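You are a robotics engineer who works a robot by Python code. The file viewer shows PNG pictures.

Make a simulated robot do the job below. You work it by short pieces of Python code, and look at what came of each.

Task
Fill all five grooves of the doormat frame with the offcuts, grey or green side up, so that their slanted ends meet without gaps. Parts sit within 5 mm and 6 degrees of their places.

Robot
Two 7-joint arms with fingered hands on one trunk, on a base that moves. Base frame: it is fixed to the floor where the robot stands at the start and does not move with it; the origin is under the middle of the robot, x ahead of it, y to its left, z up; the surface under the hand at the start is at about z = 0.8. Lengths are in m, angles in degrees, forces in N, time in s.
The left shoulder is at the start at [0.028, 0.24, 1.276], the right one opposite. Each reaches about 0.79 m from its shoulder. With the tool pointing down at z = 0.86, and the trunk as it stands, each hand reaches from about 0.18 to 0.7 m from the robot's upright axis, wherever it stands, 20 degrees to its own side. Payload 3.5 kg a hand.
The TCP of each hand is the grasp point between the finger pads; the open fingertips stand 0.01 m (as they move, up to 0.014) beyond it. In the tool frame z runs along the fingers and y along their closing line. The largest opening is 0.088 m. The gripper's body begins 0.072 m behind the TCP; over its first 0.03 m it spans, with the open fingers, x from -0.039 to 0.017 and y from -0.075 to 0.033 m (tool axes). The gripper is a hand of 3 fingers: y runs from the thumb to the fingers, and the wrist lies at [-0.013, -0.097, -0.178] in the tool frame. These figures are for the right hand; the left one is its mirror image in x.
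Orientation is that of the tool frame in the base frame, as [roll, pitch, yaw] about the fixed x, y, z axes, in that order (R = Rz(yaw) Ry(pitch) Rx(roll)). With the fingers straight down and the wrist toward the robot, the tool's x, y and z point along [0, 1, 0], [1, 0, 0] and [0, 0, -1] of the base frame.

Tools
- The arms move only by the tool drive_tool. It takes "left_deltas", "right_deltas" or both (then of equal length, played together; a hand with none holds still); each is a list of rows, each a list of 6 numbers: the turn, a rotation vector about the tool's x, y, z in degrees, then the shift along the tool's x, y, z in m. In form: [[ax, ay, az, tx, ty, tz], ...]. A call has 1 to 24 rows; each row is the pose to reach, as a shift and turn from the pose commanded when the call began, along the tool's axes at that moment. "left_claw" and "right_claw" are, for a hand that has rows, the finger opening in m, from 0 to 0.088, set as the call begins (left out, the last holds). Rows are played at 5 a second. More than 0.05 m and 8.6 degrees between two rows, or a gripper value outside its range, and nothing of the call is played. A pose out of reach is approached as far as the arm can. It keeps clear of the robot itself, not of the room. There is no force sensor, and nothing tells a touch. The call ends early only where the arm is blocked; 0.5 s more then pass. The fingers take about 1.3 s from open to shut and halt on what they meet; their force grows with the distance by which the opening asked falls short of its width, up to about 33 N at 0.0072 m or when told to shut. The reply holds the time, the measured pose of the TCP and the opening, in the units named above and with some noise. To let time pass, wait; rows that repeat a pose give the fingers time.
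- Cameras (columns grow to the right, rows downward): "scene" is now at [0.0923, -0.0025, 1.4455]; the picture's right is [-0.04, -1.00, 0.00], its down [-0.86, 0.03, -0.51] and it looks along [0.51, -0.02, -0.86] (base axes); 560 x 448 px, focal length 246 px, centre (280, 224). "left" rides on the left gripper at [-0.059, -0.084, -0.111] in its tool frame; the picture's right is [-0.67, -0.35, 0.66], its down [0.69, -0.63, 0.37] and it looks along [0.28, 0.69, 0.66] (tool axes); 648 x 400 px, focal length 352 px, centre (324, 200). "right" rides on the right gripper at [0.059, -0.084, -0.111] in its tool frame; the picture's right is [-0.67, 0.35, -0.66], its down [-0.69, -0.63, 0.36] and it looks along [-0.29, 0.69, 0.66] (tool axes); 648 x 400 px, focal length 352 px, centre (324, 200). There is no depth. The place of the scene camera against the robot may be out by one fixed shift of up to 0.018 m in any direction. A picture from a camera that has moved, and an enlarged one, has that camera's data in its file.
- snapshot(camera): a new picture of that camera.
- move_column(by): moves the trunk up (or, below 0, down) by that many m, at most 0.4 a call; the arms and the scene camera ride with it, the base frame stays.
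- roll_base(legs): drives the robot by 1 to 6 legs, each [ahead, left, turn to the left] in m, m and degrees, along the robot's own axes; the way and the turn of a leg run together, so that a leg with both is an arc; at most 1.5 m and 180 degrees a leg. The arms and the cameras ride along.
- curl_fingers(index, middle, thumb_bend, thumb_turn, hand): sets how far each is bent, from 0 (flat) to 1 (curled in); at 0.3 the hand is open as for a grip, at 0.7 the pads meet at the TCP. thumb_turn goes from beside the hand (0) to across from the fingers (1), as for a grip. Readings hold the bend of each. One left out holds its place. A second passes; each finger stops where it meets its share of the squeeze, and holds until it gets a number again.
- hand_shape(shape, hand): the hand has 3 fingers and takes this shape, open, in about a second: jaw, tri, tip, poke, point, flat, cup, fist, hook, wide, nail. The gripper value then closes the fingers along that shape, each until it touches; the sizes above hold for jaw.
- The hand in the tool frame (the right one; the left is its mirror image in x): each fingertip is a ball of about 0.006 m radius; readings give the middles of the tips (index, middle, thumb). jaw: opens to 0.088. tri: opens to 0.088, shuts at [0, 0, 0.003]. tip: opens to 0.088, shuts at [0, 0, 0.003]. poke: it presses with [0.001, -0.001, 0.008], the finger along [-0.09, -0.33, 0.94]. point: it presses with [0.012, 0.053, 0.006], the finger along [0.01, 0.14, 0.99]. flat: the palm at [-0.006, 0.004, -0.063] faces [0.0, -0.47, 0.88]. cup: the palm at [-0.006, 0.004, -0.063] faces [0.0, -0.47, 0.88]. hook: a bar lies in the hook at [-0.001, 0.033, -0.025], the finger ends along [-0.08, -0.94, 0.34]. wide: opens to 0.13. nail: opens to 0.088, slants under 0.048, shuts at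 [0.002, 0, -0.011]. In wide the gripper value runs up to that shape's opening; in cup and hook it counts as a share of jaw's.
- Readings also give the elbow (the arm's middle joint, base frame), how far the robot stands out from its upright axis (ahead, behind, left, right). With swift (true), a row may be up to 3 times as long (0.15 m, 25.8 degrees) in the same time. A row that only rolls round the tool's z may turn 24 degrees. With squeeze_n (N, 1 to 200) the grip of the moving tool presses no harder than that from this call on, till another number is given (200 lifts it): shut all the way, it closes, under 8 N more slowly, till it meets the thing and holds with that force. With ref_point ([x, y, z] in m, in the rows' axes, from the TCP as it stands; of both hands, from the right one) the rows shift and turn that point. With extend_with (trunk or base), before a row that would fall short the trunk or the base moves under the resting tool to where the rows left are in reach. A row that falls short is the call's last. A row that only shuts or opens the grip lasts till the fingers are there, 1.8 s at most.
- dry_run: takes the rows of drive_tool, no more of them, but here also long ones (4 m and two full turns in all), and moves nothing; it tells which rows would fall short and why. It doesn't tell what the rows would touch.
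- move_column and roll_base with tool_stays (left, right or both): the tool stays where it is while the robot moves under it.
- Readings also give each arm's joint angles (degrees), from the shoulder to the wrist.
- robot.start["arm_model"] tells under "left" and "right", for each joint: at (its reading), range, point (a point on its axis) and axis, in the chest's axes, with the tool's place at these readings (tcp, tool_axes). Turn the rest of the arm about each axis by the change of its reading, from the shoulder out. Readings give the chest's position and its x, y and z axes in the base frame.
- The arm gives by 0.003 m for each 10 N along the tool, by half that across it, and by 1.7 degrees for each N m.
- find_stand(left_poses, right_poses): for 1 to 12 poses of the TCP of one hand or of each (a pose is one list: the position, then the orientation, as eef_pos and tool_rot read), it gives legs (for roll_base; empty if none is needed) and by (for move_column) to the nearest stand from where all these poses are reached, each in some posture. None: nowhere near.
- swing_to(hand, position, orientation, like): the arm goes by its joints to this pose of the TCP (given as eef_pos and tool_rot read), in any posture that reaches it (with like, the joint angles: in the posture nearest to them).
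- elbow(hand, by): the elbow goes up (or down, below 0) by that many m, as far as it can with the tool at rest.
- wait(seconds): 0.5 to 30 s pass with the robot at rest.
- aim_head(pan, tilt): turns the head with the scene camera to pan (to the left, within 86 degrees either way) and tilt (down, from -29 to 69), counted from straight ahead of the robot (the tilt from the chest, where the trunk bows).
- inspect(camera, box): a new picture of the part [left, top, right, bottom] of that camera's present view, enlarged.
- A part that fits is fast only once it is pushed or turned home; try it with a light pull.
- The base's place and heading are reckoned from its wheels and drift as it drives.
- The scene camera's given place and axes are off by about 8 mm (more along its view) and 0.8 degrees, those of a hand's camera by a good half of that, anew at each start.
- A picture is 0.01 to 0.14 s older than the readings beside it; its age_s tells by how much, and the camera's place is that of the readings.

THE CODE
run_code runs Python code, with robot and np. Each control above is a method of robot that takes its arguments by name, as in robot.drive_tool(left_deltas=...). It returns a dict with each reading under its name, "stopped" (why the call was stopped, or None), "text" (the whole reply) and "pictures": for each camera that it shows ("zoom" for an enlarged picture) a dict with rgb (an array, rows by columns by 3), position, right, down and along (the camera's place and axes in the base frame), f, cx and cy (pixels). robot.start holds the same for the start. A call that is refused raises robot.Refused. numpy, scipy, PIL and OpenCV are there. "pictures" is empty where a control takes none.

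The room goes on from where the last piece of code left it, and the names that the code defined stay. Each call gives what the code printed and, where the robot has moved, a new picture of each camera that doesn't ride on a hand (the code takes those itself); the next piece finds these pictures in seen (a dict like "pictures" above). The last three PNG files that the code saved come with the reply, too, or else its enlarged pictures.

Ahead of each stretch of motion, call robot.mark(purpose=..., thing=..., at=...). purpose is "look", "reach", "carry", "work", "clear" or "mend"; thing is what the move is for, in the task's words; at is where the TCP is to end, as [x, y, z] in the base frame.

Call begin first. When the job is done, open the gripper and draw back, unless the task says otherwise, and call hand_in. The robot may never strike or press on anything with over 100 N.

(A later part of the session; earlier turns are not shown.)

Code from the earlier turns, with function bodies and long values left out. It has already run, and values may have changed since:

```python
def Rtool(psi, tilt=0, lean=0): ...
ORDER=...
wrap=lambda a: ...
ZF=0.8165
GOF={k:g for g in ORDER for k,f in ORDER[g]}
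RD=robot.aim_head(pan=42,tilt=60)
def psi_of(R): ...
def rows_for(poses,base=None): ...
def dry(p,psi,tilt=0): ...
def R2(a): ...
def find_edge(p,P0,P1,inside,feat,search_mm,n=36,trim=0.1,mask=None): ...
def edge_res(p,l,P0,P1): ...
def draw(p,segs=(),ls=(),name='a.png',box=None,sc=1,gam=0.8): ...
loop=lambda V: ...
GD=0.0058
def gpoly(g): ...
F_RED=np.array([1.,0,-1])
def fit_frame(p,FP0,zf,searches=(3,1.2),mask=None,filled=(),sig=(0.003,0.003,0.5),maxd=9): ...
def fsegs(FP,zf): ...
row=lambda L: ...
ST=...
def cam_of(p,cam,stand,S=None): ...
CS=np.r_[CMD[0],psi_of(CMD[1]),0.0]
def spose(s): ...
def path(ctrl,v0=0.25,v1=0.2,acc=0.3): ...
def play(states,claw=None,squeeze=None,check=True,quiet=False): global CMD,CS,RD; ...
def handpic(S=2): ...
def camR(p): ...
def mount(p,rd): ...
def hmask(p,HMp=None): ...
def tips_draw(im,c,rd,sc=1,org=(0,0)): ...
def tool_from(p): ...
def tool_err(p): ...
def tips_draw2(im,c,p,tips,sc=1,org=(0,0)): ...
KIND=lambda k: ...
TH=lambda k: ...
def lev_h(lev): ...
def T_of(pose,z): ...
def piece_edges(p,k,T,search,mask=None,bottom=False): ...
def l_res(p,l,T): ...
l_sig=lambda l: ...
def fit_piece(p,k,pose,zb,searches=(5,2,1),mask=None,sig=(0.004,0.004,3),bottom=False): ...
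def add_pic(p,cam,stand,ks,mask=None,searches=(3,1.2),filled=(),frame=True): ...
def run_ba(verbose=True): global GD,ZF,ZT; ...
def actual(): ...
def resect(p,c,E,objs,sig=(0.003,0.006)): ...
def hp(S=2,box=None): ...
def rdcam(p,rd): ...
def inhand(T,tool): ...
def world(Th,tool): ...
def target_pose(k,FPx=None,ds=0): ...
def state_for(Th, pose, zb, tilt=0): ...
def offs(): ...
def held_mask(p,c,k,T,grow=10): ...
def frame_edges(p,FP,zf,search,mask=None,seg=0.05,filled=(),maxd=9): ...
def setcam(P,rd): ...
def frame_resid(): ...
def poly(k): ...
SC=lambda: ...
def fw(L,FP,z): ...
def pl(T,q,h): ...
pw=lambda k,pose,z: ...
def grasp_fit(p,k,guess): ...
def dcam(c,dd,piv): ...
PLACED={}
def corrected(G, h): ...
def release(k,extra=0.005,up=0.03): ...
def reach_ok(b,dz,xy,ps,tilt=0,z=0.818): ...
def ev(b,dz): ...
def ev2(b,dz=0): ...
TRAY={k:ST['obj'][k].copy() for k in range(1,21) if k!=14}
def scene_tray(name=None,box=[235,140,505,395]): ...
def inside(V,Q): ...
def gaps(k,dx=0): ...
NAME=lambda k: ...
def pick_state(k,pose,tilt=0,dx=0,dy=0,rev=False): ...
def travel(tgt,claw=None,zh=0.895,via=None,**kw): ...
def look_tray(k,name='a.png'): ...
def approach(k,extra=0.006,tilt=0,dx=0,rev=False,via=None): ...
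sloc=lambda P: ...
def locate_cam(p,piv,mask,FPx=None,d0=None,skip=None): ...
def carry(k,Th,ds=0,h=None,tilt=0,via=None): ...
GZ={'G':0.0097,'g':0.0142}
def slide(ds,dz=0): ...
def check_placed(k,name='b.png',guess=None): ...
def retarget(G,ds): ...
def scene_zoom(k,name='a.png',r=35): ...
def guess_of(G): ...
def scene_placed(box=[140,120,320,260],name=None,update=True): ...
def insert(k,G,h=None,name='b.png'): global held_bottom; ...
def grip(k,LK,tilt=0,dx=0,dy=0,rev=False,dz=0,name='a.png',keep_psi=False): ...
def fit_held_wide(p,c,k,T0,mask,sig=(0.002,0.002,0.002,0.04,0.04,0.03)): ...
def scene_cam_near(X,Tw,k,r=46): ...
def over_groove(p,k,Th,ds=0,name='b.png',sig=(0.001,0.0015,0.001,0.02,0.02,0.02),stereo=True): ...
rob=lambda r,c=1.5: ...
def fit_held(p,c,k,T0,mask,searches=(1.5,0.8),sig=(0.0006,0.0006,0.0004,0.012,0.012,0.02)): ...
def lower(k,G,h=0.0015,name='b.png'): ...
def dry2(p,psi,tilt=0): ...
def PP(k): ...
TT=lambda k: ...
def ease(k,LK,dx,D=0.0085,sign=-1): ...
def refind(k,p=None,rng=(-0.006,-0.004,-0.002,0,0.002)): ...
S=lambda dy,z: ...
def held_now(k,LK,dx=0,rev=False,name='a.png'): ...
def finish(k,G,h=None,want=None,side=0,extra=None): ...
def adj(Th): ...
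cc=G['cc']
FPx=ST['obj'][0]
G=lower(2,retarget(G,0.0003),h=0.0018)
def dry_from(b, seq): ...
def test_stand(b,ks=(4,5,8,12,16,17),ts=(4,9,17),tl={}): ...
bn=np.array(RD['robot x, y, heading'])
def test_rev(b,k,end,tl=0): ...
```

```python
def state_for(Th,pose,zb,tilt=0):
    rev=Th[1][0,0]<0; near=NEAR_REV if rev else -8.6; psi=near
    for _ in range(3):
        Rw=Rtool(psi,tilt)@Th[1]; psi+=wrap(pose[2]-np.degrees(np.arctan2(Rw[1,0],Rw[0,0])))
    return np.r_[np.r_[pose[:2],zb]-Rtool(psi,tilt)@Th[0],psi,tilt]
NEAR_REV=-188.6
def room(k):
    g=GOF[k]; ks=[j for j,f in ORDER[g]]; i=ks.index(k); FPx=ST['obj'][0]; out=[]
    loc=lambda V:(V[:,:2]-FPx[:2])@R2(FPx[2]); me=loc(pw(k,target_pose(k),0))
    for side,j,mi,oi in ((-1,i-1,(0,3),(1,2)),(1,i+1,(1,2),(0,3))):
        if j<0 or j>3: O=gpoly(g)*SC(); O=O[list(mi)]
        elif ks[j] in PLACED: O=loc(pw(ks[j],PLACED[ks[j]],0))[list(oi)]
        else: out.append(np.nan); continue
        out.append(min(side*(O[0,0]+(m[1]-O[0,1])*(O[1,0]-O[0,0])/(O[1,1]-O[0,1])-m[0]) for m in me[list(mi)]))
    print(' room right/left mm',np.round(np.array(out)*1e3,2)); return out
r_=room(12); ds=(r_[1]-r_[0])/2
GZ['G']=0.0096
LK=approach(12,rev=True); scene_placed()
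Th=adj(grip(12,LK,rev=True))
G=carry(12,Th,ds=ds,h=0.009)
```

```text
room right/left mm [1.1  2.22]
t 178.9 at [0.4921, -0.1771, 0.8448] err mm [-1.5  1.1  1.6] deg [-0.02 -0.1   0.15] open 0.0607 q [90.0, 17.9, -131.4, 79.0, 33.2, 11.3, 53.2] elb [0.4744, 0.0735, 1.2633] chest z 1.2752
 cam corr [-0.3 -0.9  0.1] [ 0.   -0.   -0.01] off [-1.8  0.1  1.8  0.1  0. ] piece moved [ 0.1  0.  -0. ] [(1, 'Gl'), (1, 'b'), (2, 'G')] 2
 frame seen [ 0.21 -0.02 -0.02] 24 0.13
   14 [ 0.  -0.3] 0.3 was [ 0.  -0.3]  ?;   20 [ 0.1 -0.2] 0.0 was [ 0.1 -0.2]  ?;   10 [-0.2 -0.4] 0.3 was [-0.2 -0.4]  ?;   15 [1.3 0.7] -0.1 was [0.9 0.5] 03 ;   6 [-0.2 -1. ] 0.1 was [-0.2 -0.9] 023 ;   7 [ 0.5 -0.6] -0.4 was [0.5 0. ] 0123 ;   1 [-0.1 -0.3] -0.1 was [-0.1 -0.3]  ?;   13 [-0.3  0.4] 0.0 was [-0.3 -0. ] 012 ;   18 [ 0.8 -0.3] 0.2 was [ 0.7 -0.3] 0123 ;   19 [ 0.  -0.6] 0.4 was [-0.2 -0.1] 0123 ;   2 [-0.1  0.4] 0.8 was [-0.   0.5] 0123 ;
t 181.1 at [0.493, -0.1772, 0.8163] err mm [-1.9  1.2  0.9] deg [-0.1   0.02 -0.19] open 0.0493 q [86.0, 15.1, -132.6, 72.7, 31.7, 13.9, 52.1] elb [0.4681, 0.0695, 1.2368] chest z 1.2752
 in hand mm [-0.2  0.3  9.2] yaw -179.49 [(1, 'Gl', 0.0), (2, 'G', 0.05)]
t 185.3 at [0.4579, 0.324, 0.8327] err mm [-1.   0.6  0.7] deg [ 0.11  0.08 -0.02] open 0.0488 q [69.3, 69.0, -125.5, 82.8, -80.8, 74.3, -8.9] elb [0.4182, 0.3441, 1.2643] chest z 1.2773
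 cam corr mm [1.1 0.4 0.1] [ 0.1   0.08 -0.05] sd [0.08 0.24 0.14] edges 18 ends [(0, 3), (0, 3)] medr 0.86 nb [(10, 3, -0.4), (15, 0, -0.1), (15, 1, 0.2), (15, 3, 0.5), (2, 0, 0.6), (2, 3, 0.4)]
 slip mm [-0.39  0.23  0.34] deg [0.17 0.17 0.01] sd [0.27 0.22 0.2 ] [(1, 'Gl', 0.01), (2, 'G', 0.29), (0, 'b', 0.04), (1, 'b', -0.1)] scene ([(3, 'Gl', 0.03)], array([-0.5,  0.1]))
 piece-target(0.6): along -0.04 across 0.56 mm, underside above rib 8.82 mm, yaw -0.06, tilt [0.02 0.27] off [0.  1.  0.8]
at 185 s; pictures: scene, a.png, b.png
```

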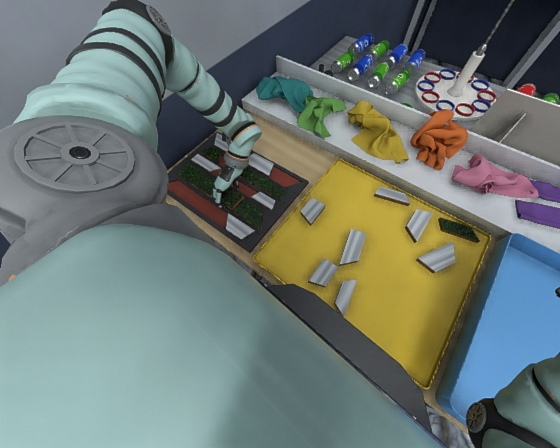

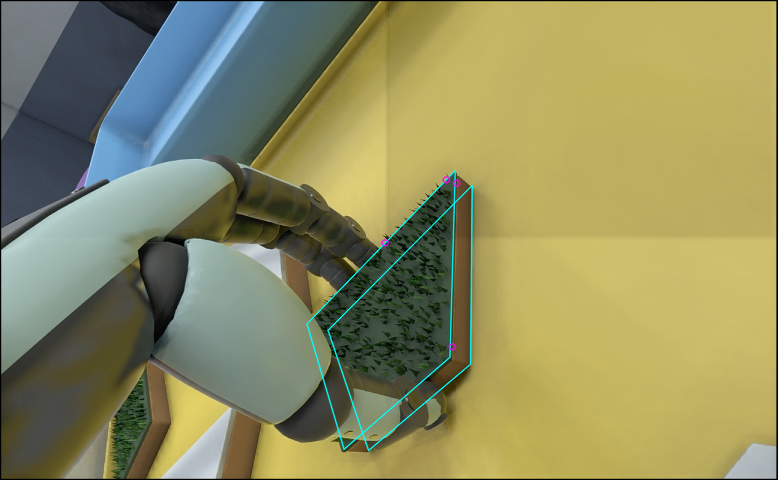

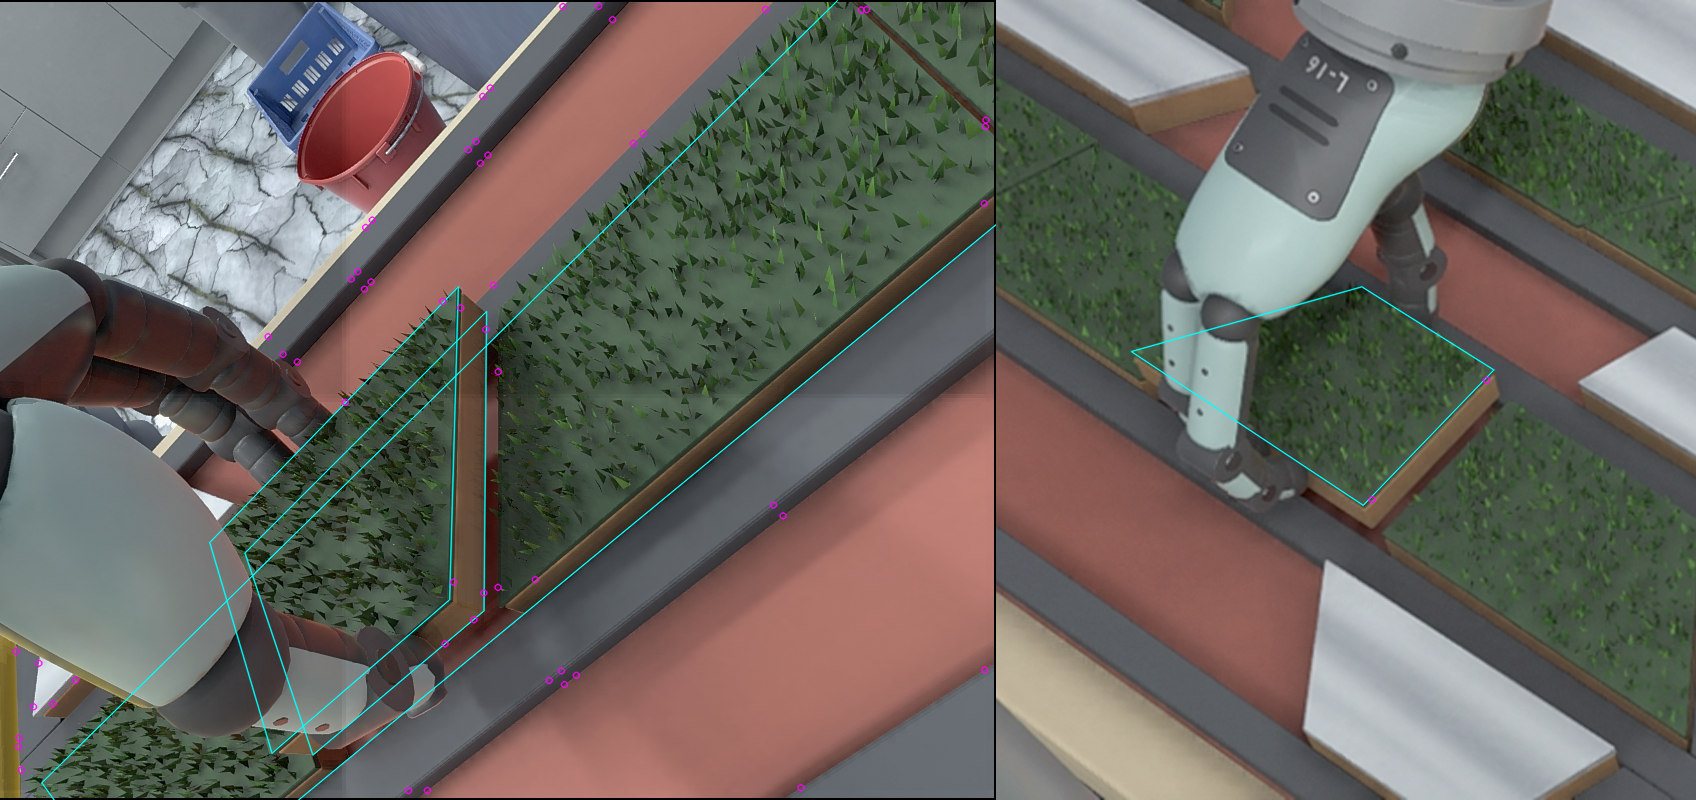

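```python
import inspect as _i
room(12)
G=over_groove(hp(),12,G['Th'],G['ds'])
```

```text
room right/left mm [1.06 2.29]
 cam corr mm [1.1 0.4 0.1] [ 0.1   0.08 -0.06] sd [0.08 0.24 0.14] edges 18 ends [(0, 3), (0, 3)] medr 0.82 nb [(10, 3, -0.4), (15, 0, -0.1), (15, 1, 0.2), (15, 3, 0.5), (2, 0, 0.6), (2, 3, 0.4)]
 slip mm [-0.04 -0.02  0.02] deg [0.04 0.06 0.01] sd [0.27 0.22 0.2 ] [(1, 'Gl', 0.01), (2, 'G', 0.3), (0, 'b', 0.03), (1, 'b', -0.08)] scene ([(3, 'Gl', 0.03)], array([-0.5,  0.1]))
 piece-target(0.6): along -0.08 across 0.55 mm, underside above rib 8.84 mm, yaw -0.06, tilt [-0.04  0.31] off [0.  1.  0.8]
at 185 s; pictures: b.png
```

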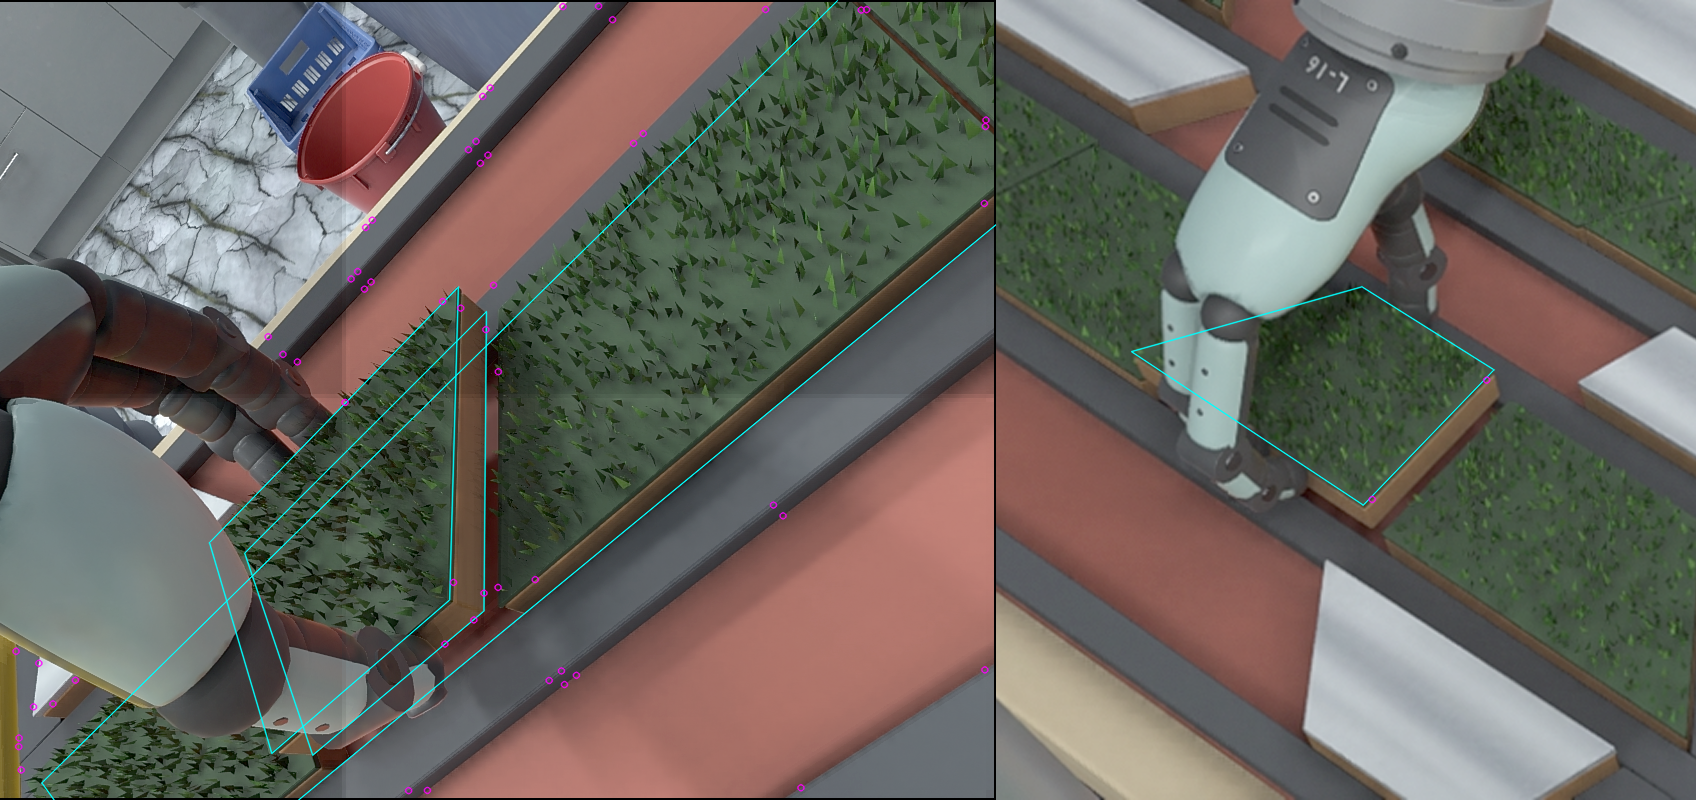

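```python
robot.mark(purpose='carry',thing=NAME(12),at=[float(CS[0]),float(CS[1]),float(CS[2]-0.0113)])
finish(12,G)
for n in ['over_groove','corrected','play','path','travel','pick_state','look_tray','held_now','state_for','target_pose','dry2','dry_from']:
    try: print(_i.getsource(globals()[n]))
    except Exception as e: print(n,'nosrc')
```

```text
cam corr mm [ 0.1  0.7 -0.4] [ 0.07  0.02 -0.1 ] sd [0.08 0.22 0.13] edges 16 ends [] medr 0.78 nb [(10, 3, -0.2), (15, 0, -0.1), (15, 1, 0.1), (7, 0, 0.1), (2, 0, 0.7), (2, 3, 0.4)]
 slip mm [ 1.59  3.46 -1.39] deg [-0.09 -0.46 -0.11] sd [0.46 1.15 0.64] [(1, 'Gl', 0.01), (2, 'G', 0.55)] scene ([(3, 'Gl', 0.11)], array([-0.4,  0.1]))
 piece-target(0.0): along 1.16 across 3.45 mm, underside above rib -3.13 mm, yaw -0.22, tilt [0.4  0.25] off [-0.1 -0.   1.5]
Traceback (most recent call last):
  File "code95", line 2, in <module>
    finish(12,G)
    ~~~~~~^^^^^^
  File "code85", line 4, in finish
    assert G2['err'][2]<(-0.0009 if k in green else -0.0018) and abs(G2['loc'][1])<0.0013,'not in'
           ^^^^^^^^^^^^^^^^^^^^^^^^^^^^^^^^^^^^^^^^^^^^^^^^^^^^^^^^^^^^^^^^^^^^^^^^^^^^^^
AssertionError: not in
at 187 s; pictures: scene, c.png
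```

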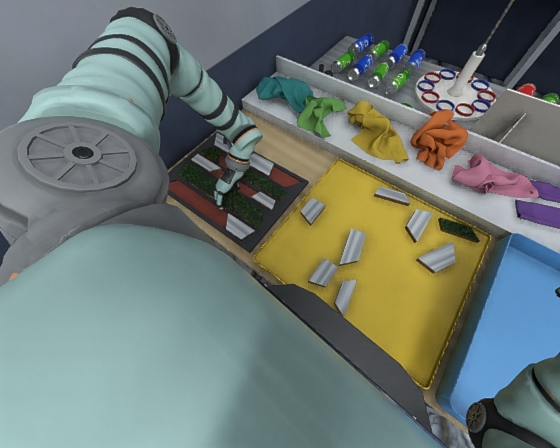

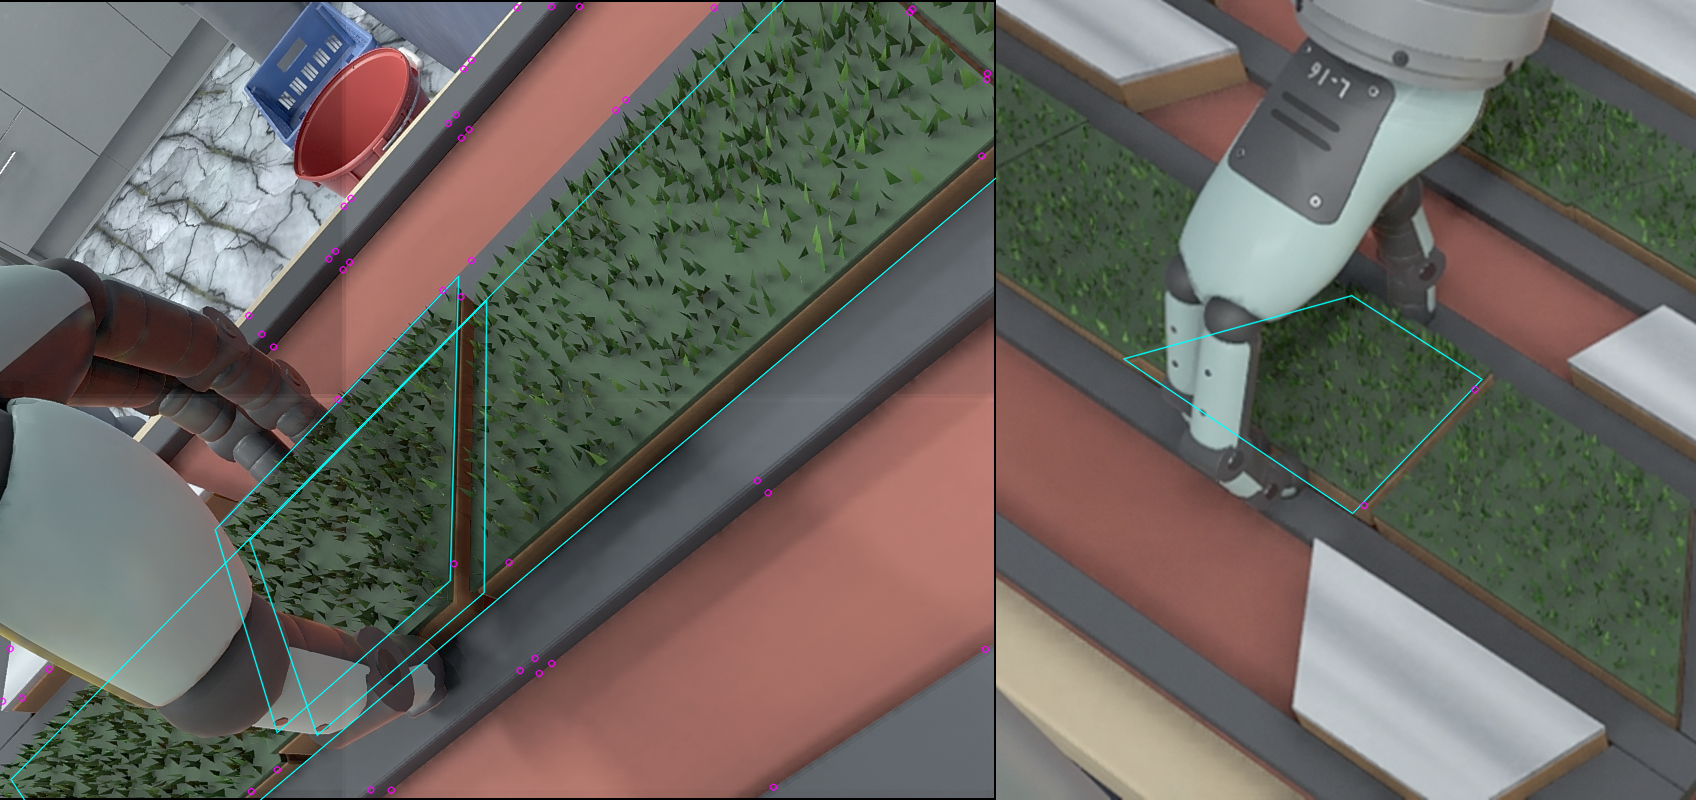

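```python
z=robot.inspect(camera='left',box=[220,160,400,400])['pictures']['zoom']
from PIL import Image
Image.fromarray((255*(z['rgb']/255.)**0.65).astype('uint8')).resize((900,1200) if z['rgb'].shape[0]>z['rgb'].shape[1] else (1200,900)).save('a.png')
print(z['rgb'].shape)
```

```text
(400, 648, 3)
at 187 s; pictures: a.png
```

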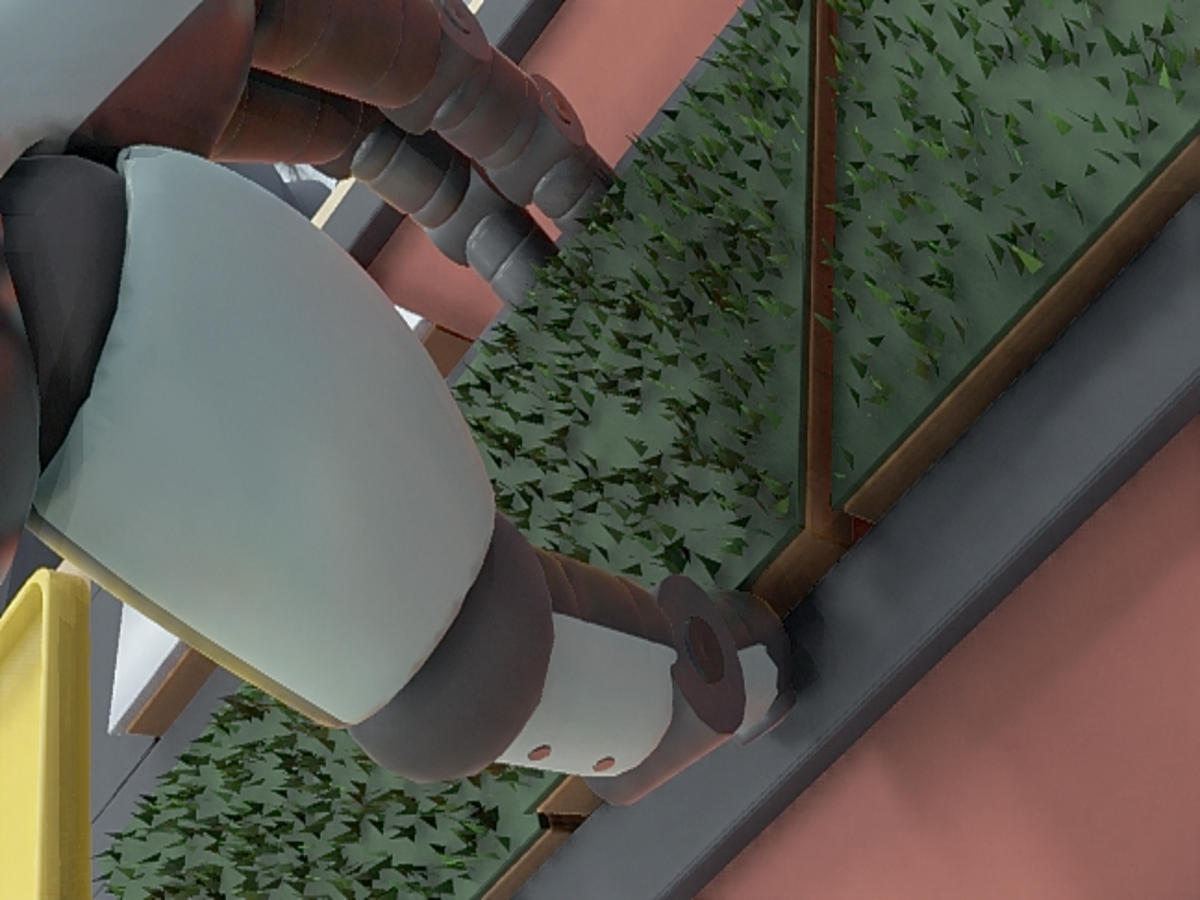

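```python
release(12,extra=0.005); p=check_placed(12,'c.png',guess=target_pose(12,ds=0.0006)); scene_zoom(12,'a.png')
```

```text
t 188.4 at [0.4583, 0.3246, 0.854] err mm [-1.2  1.2  3.3] deg [ 0.2  -0.03 -0.18] open 0.0596 q [72.2, 71.7, -126.1, 86.2, -82.2, 76.0, -8.4] elb [0.4119, 0.3499, 1.2796] chest z 1.2773
 cam corr mm [ 1.2  2.  -1.1] [ 0.06 -0.08 -0.06] sd [0.14 0.61 0.18] edges 23 ends [(0, 3), (0, 3)] medr 1.12 nb [(15, 0, -0.2), (15, 3, -0.9), (2, 3, -1.5)]
 PLACED 12 along/across mm [ 0.61 -0.2 ] dz 0.22 yaw -0.23 [(0, 'Gl', [0.08, 0.02]), (1, 'Gl', [-0.08, 0.09]), (2, 'G', [0.46, 0.17])]
at 188 s; pictures: scene, c.png, a.png
```

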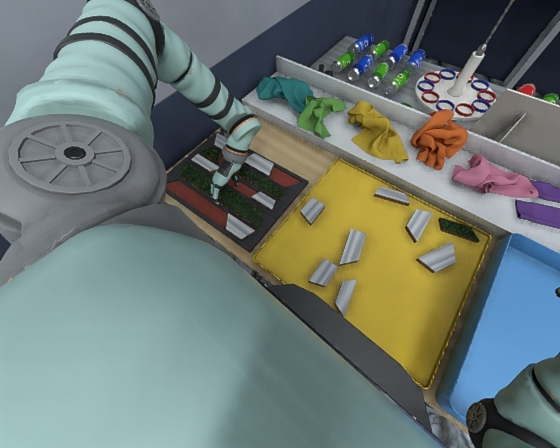

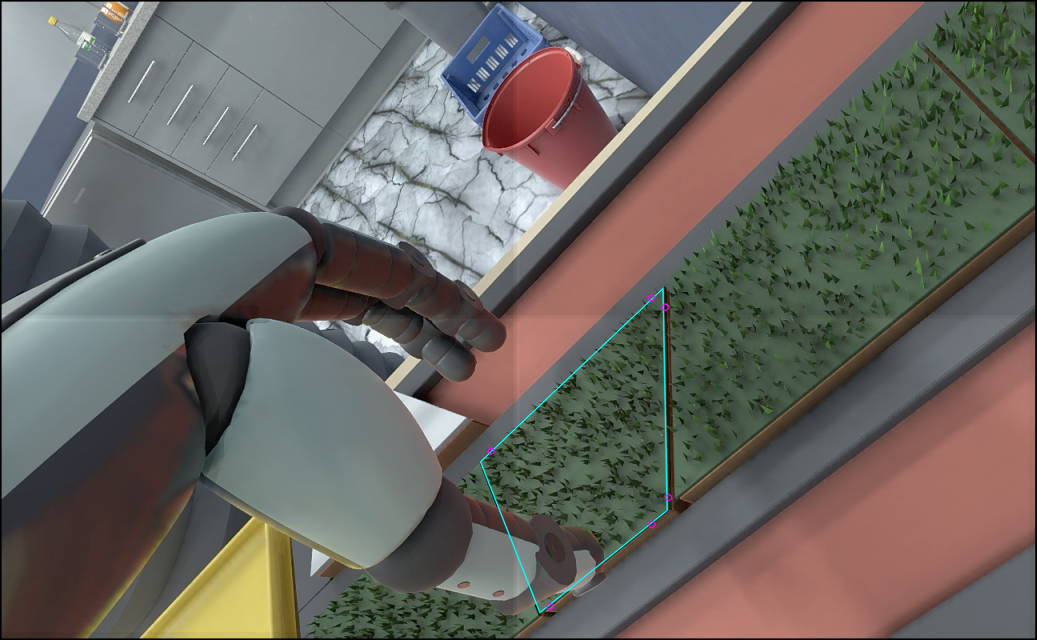

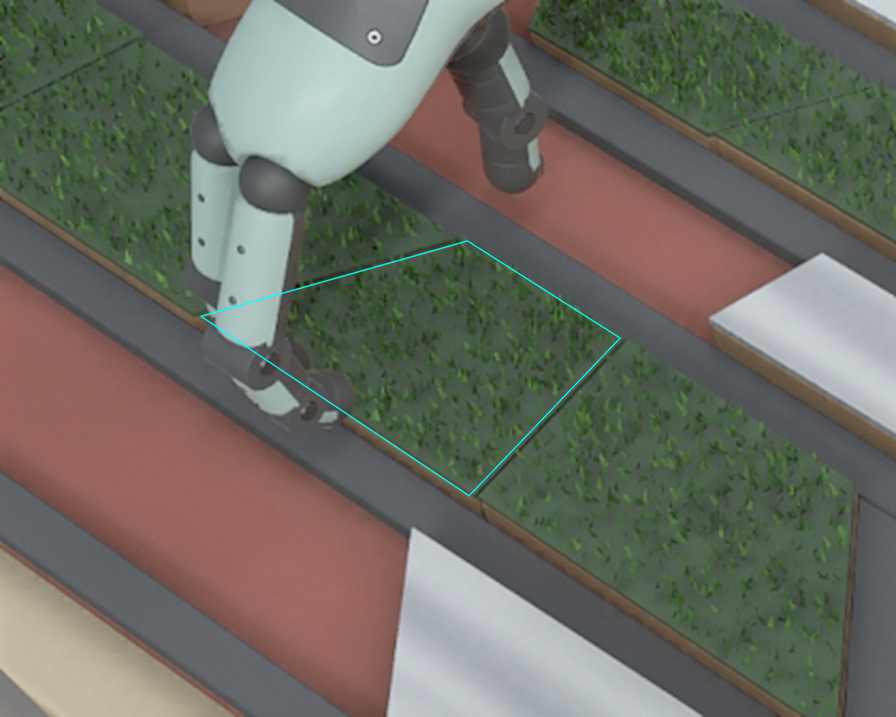

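```python
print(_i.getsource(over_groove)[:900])
o=scene_tray('a.png')
for k in TRAY: print(k,np.round(TRAY[k],4),'psi',round(wrap(TRAY[k][2]-90),1),gaps(k),np.round(poly(k)*1e3,1).tolist())
s=pick_state(11,TRAY[11]); print(dry2(s[:3],s[3]))
```

```text
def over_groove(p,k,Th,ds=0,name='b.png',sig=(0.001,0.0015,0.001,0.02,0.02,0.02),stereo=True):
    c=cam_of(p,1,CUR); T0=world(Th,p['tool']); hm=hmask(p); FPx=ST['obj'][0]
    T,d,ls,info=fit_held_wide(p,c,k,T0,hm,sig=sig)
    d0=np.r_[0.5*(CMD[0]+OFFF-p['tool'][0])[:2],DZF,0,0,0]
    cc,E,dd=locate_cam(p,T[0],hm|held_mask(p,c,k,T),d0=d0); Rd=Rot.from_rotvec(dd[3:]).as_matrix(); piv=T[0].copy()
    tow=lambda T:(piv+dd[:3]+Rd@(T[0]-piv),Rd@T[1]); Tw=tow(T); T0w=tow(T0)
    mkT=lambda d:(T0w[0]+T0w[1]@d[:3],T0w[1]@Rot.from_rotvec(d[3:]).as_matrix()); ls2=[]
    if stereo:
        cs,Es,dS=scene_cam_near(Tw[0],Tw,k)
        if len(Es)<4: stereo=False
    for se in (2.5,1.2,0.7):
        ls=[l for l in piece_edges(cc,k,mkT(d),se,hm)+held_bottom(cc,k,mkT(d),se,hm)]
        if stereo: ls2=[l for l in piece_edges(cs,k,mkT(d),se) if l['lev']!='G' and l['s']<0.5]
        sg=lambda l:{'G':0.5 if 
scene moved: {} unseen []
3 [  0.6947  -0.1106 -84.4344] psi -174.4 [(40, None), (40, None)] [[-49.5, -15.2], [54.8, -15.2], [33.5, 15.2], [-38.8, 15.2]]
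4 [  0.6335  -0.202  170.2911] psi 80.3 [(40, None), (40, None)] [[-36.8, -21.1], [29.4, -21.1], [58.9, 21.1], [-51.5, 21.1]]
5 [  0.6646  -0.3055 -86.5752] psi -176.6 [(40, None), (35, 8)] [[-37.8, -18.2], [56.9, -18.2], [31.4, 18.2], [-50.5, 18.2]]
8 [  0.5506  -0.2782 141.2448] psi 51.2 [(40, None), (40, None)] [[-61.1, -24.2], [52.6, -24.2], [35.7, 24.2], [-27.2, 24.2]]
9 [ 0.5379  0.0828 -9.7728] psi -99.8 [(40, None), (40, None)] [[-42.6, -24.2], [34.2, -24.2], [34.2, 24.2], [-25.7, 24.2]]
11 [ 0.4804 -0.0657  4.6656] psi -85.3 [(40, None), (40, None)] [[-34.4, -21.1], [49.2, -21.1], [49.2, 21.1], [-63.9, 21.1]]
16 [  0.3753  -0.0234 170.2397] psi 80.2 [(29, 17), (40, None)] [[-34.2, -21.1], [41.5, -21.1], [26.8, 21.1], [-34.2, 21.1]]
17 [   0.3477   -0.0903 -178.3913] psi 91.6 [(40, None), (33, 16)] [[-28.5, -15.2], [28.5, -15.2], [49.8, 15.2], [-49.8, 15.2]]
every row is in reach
at 188 s; pictures: scene, a.png
```

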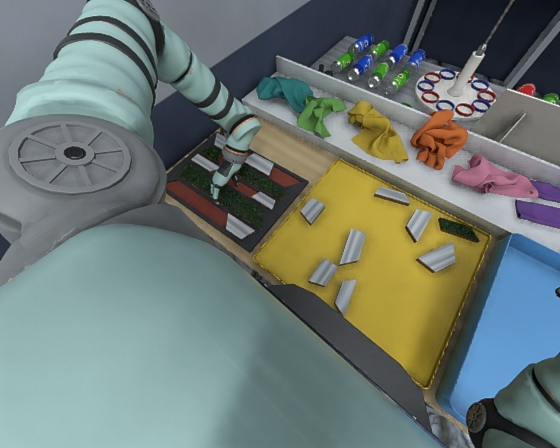

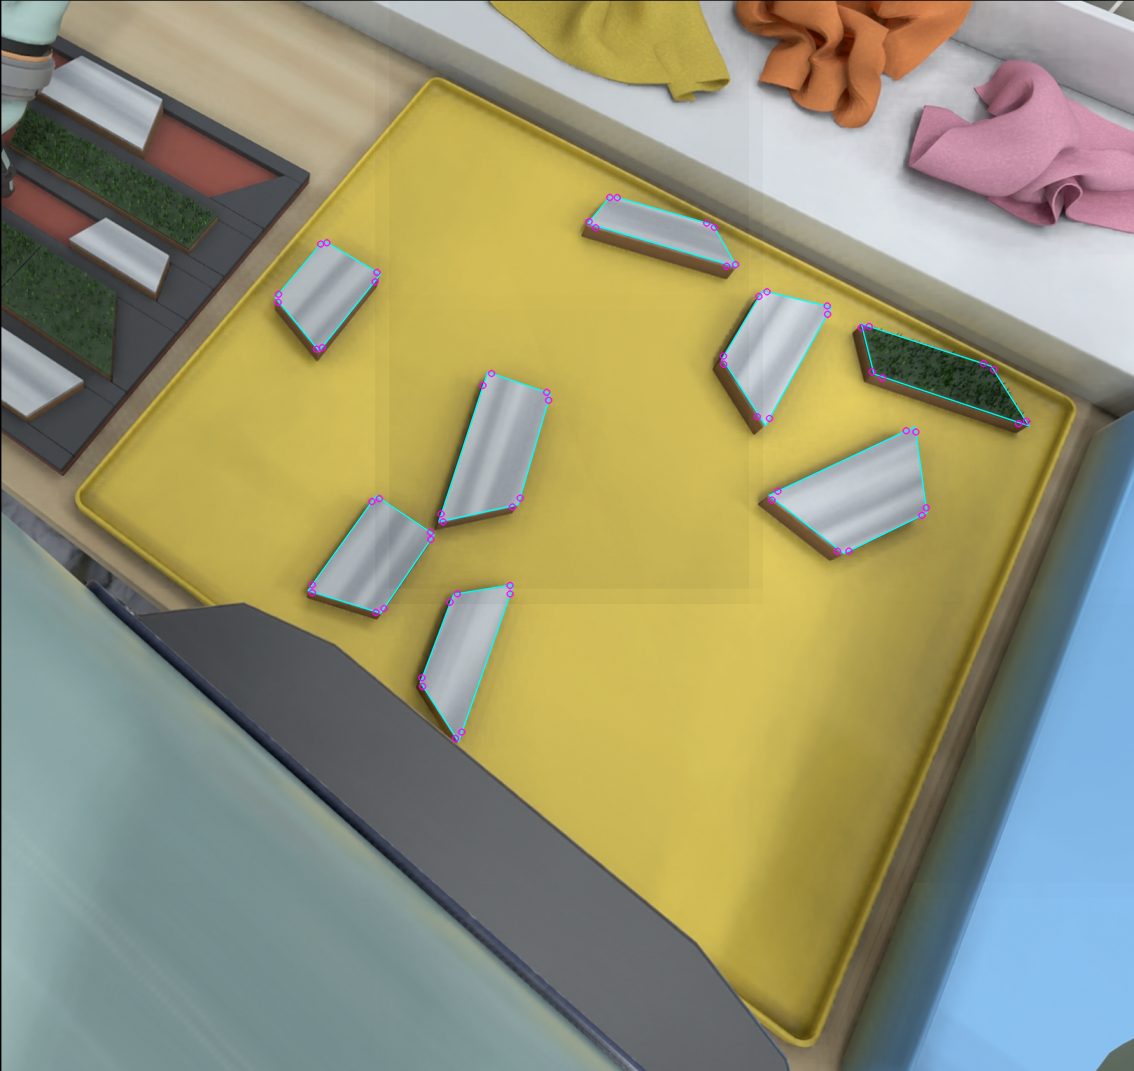

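```python
LK=approach(11)
```

```text
t 192.0 at [0.4793, -0.0676, 0.8499] err mm [-1.6 -1.7  2.1] deg [-0.02  0.2  -0.07] open 0.0483 q [87.7, 37.2, -132.9, 101.4, -38.1, -13.1, 133.5] elb [0.4835, 0.1745, 1.282] chest z 1.2761
 cam corr [ 0.2  0.5 -0.2] [-0.03 -0.06  0.29] off [-1.4 -1.2  1.9  0.2  0. ] piece moved [0.2 0.4 0.2] [(0, 'g'), (2, 'gl'), (2, 'b'), (3, 'g')] 5
at 192 s; pictures: scene, a.png
```

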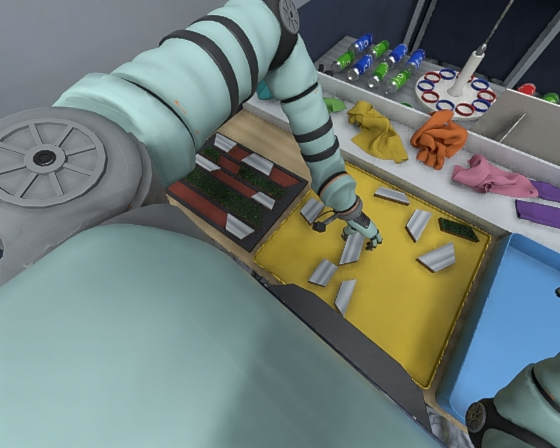

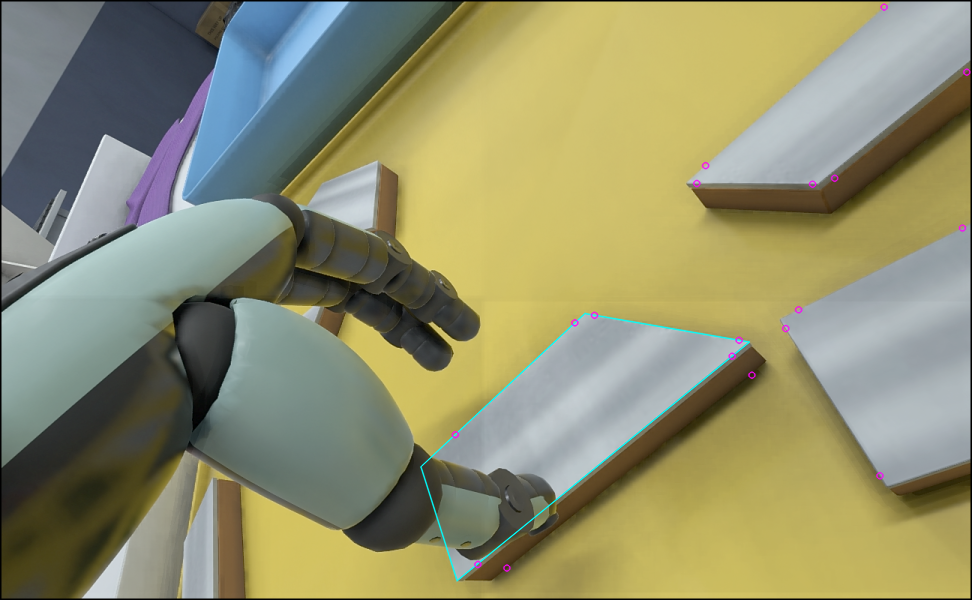

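```python
Th=adj(grip(11,LK))
r=room(11)
G=carry(11,Th,ds=0.0005)
```

```text
t 194.4 at [0.4815, -0.0651, 0.8225] err mm [-0.5 -0.7  2.6] deg [-0.01  0.1  -0.19] open 0.0378 q [81.9, 36.4, -130.3, 96.3, -40.6, -11.4, 131.6] elb [0.4825, 0.1782, 1.2509] chest z 1.2761
 in hand mm [ 0.2  1.1 14.5] yaw 0.11 [(0, 'g', -0.76), (2, 'gl', -0.0), (3, 'g', -0.0)]
 room right/left mm [0.68  nan]
t 197.6 at [0.397, 0.3401, 0.8444] err mm [-1.1  2.4  3.2] deg [ 0.    0.   -0.03] open 0.0371 q [39.2, 97.8, -116.8, 118.8, -36.4, -44.1, 156.3] elb [0.2825, 0.4408, 1.299] chest z 1.2736
 cam corr mm [-0.2 -0.8 -1.6] [-0.07 -0.2  -0.12] sd [0.16 0.22 0.33] edges 5 ends [] medr 0.56 nb [(10, 1, 0.4), (10, 2, 0.0), (15, 2, 0.2), (6, 2, -0.0), (7, 1, 0.1), (7, 2, 0.0), (7, 3, 0.8), (13, 2, 0.3), (18, 0, 0.6), (18, 1, 0.3), (18, 2, 0.4), (2, 0, 0.3), (2, 2, 0.1), (2, 3, -0.3), (12, 3, 0.6)]
 slip mm [-0.35  0.08  0.43] deg [-1.24 -1.25  0.59] sd [0.12 0.2  0.27] [(0, 'g', 0.02), (2, 'gl', 0.01), (3, 'g', -0.02), (2, 'b', 0.09)] scene ([(0, 'g', 0.1), (3, 'gl', 0.14)], array([-0.3,  0. ]))
 piece-target(0.5): along 0.45 across 1.79 mm, underside above rib 13.75 mm, yaw 0.47, tilt [ 1.31 -1.45] off [-1.3  1.6  1.6]
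at 198 s; pictures: scene, a.png, b.png
```

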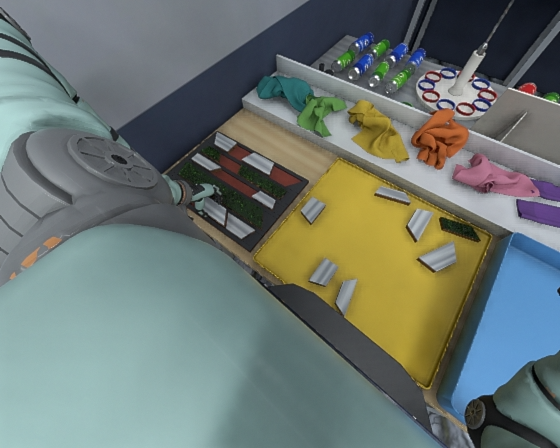

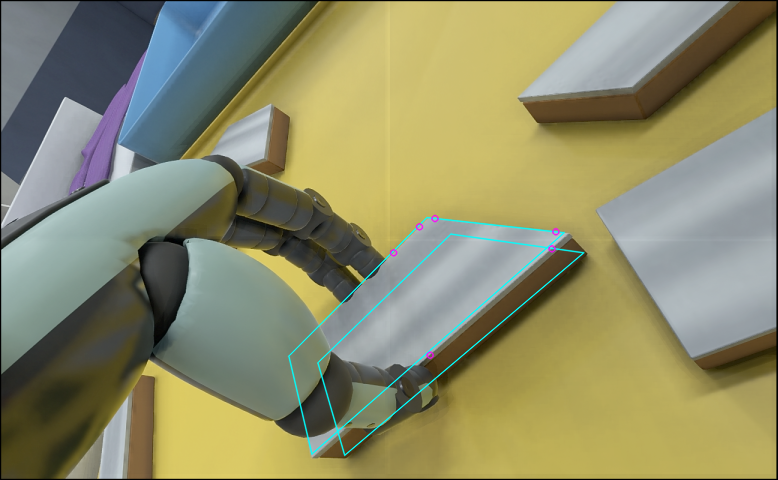

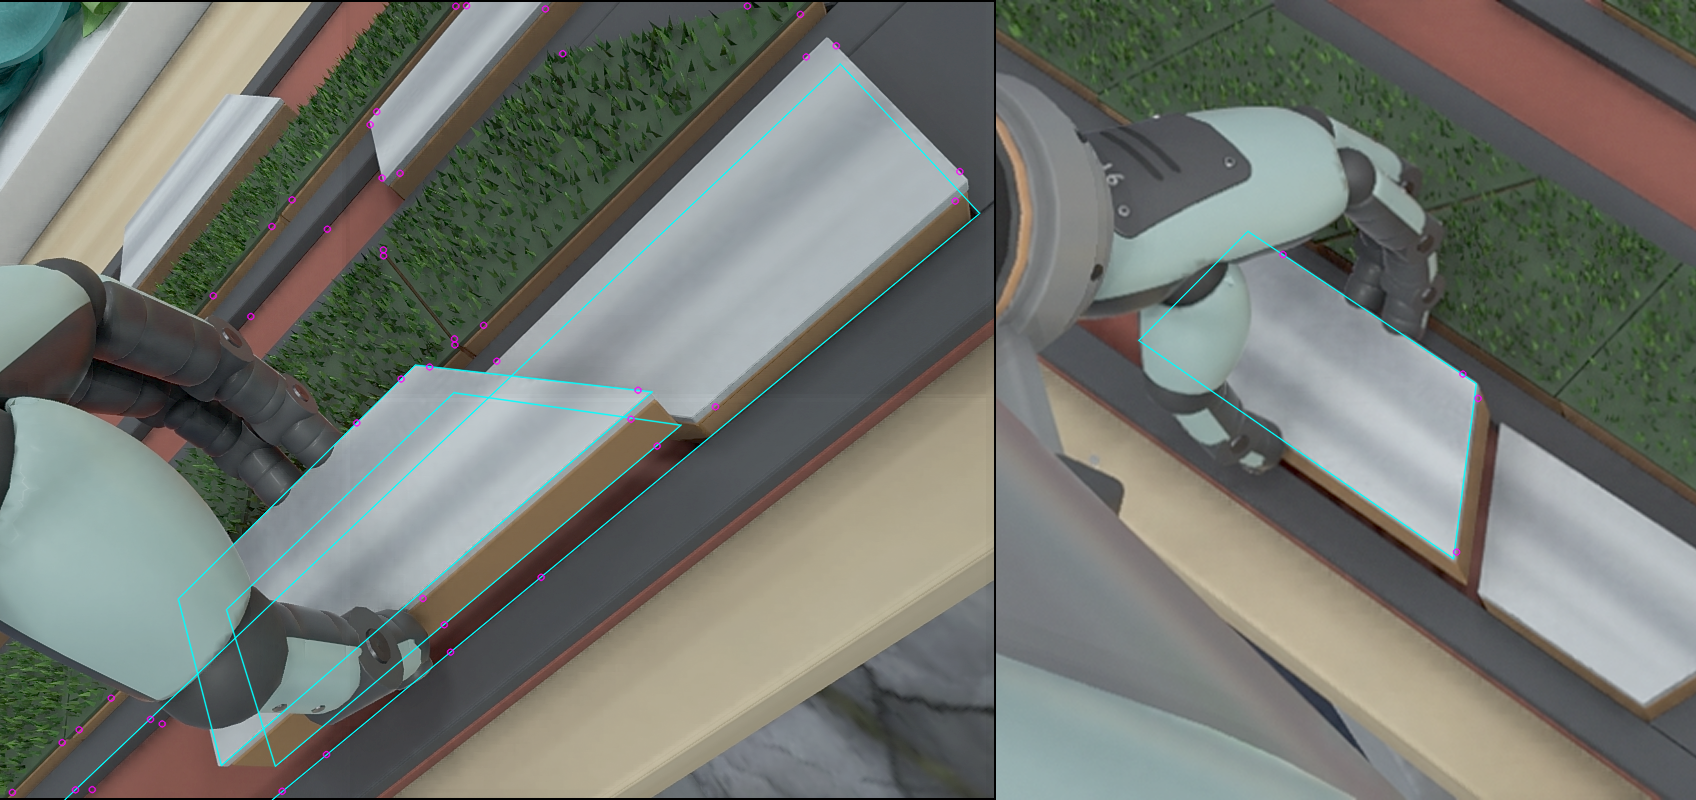

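```python
G=lower(11,retarget(G,0.0008),h=0.0025)
if abs(G['loc'][1])<0.0013 and abs(G['loc'][0])<0.0013: finish(11,G)
```

```text
cam corr mm [ 0.3  1.1 -0.4] [-0.22 -0.19 -0.11] sd [0.2  0.24 0.3 ] edges 4 ends [] medr 0.53 nb [(10, 1, 0.7), (10, 2, 0.0), (15, 2, 0.2), (6, 2, 0.1), (7, 1, 0.1), (7, 2, 0.2), (7, 3, 0.6), (13, 2, 0.2), (18, 0, 0.5), (18, 1, 0.3), (18, 2, 0.6), (2, 0, 0.3), (2, 2, 0.1), (2, 3, -0.2), (12, 3, 0.6)]
 slip mm [0.02 0.21 0.24] deg [ 0.2  0.1 -0. ] sd [0.12 0.19 0.26] [(0, 'g', 0.01), (2, 'gl', 0.01), (3, 'g', -0.01), (2, 'b', 0.04)] scene ([(0, 'g', 0.17), (3, 'gl', -0.01)], array([-0.2,  0.1]))
 piece-target(0.8): along -1.11 across -0.84 mm, underside above rib 2.27 mm, yaw -0.02, tilt [ 1.26 -1.27] off [-0.4  0.3  1.2]
 cam corr mm [ 0.5  0.8 -0.8] [-0.22 -0.13 -0.21] sd [0.25 0.24 0.3 ] edges 3 ends [] medr 0.49 nb [(10, 1, 0.5), (10, 2, -0.0), (15, 2, 0.1), (6, 2, -0.0), (7, 1, -0.0), (7, 2, 0.1), (13, 2, 0.3), (18, 0, 0.7), (18, 1, 0.2), (18, 2, 0.5), (2, 0, 0.5), (2, 2, 0.0), (2, 3, -0.1), (12, 2, -0.1), (12, 3, 0.7)]
 slip mm [-0.04  0.18  0.2 ] deg [ 0.15 -0.15  0.02] sd [0.12 0.21 0.28] [(0, 'g', 0.0), (2, 'gl', 0.02), (3, 'g', -0.0)] scene ([(0, 'g', 0.2), (3, 'gl', -0.05)], array([-0.2,  0. ]))
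 piece-target(0.0): along 1.81 across 0.18 mm, underside above rib -2.84 mm, yaw -0.10, tilt [ 1.39 -1.06] off [-0.2  1.4  1.4]
t 201.3 at [0.3973, 0.3379, 0.8574] err mm [-1.8 -0.6  3. ] deg [ 0.3  -0.05 -0.08] open 0.0455 q [39.5, 100.5, -115.4, 120.7, -36.4, -41.6, 153.9] elb [0.2775, 0.4447, 1.3125] chest z 1.2736
 cam corr mm [ 1.4  1.3 -1.2] [-0.31 -0.06 -0.19] sd [0.14 0.2  0.16] edges 4 ends [(0, 3)] medr 0.63 nb [(10, 1, 0.3), (10, 2, -0.1), (15, 2, 0.1), (6, 1, 0.3), (6, 2, 0.0), (7, 1, 0.2), (7, 2, 0.1), (7, 3, 0.6), (13, 2, 0.3), (18, 0, 0.4), (18, 1, 0.3), (18, 2, 0.5), (18, 3, 0.4), (2, 0, 0.3), (2, 1, -0.2), (2, 2, 0.2), (2, 3, -0.0), (12, 1, -0.1), (12, 2, -0.1), (12, 3, 0.5)]
 PLACED 11 along/across mm [1.92 0.47] dz 0.36 yaw -0.0 [(0, 'g', [0.15, 0.03]), (2, 'gl', [0.08, 0.09]), (3, 'g', [0.0, -0.0])]
at 201 s; pictures: scene, b.png, c.png
```

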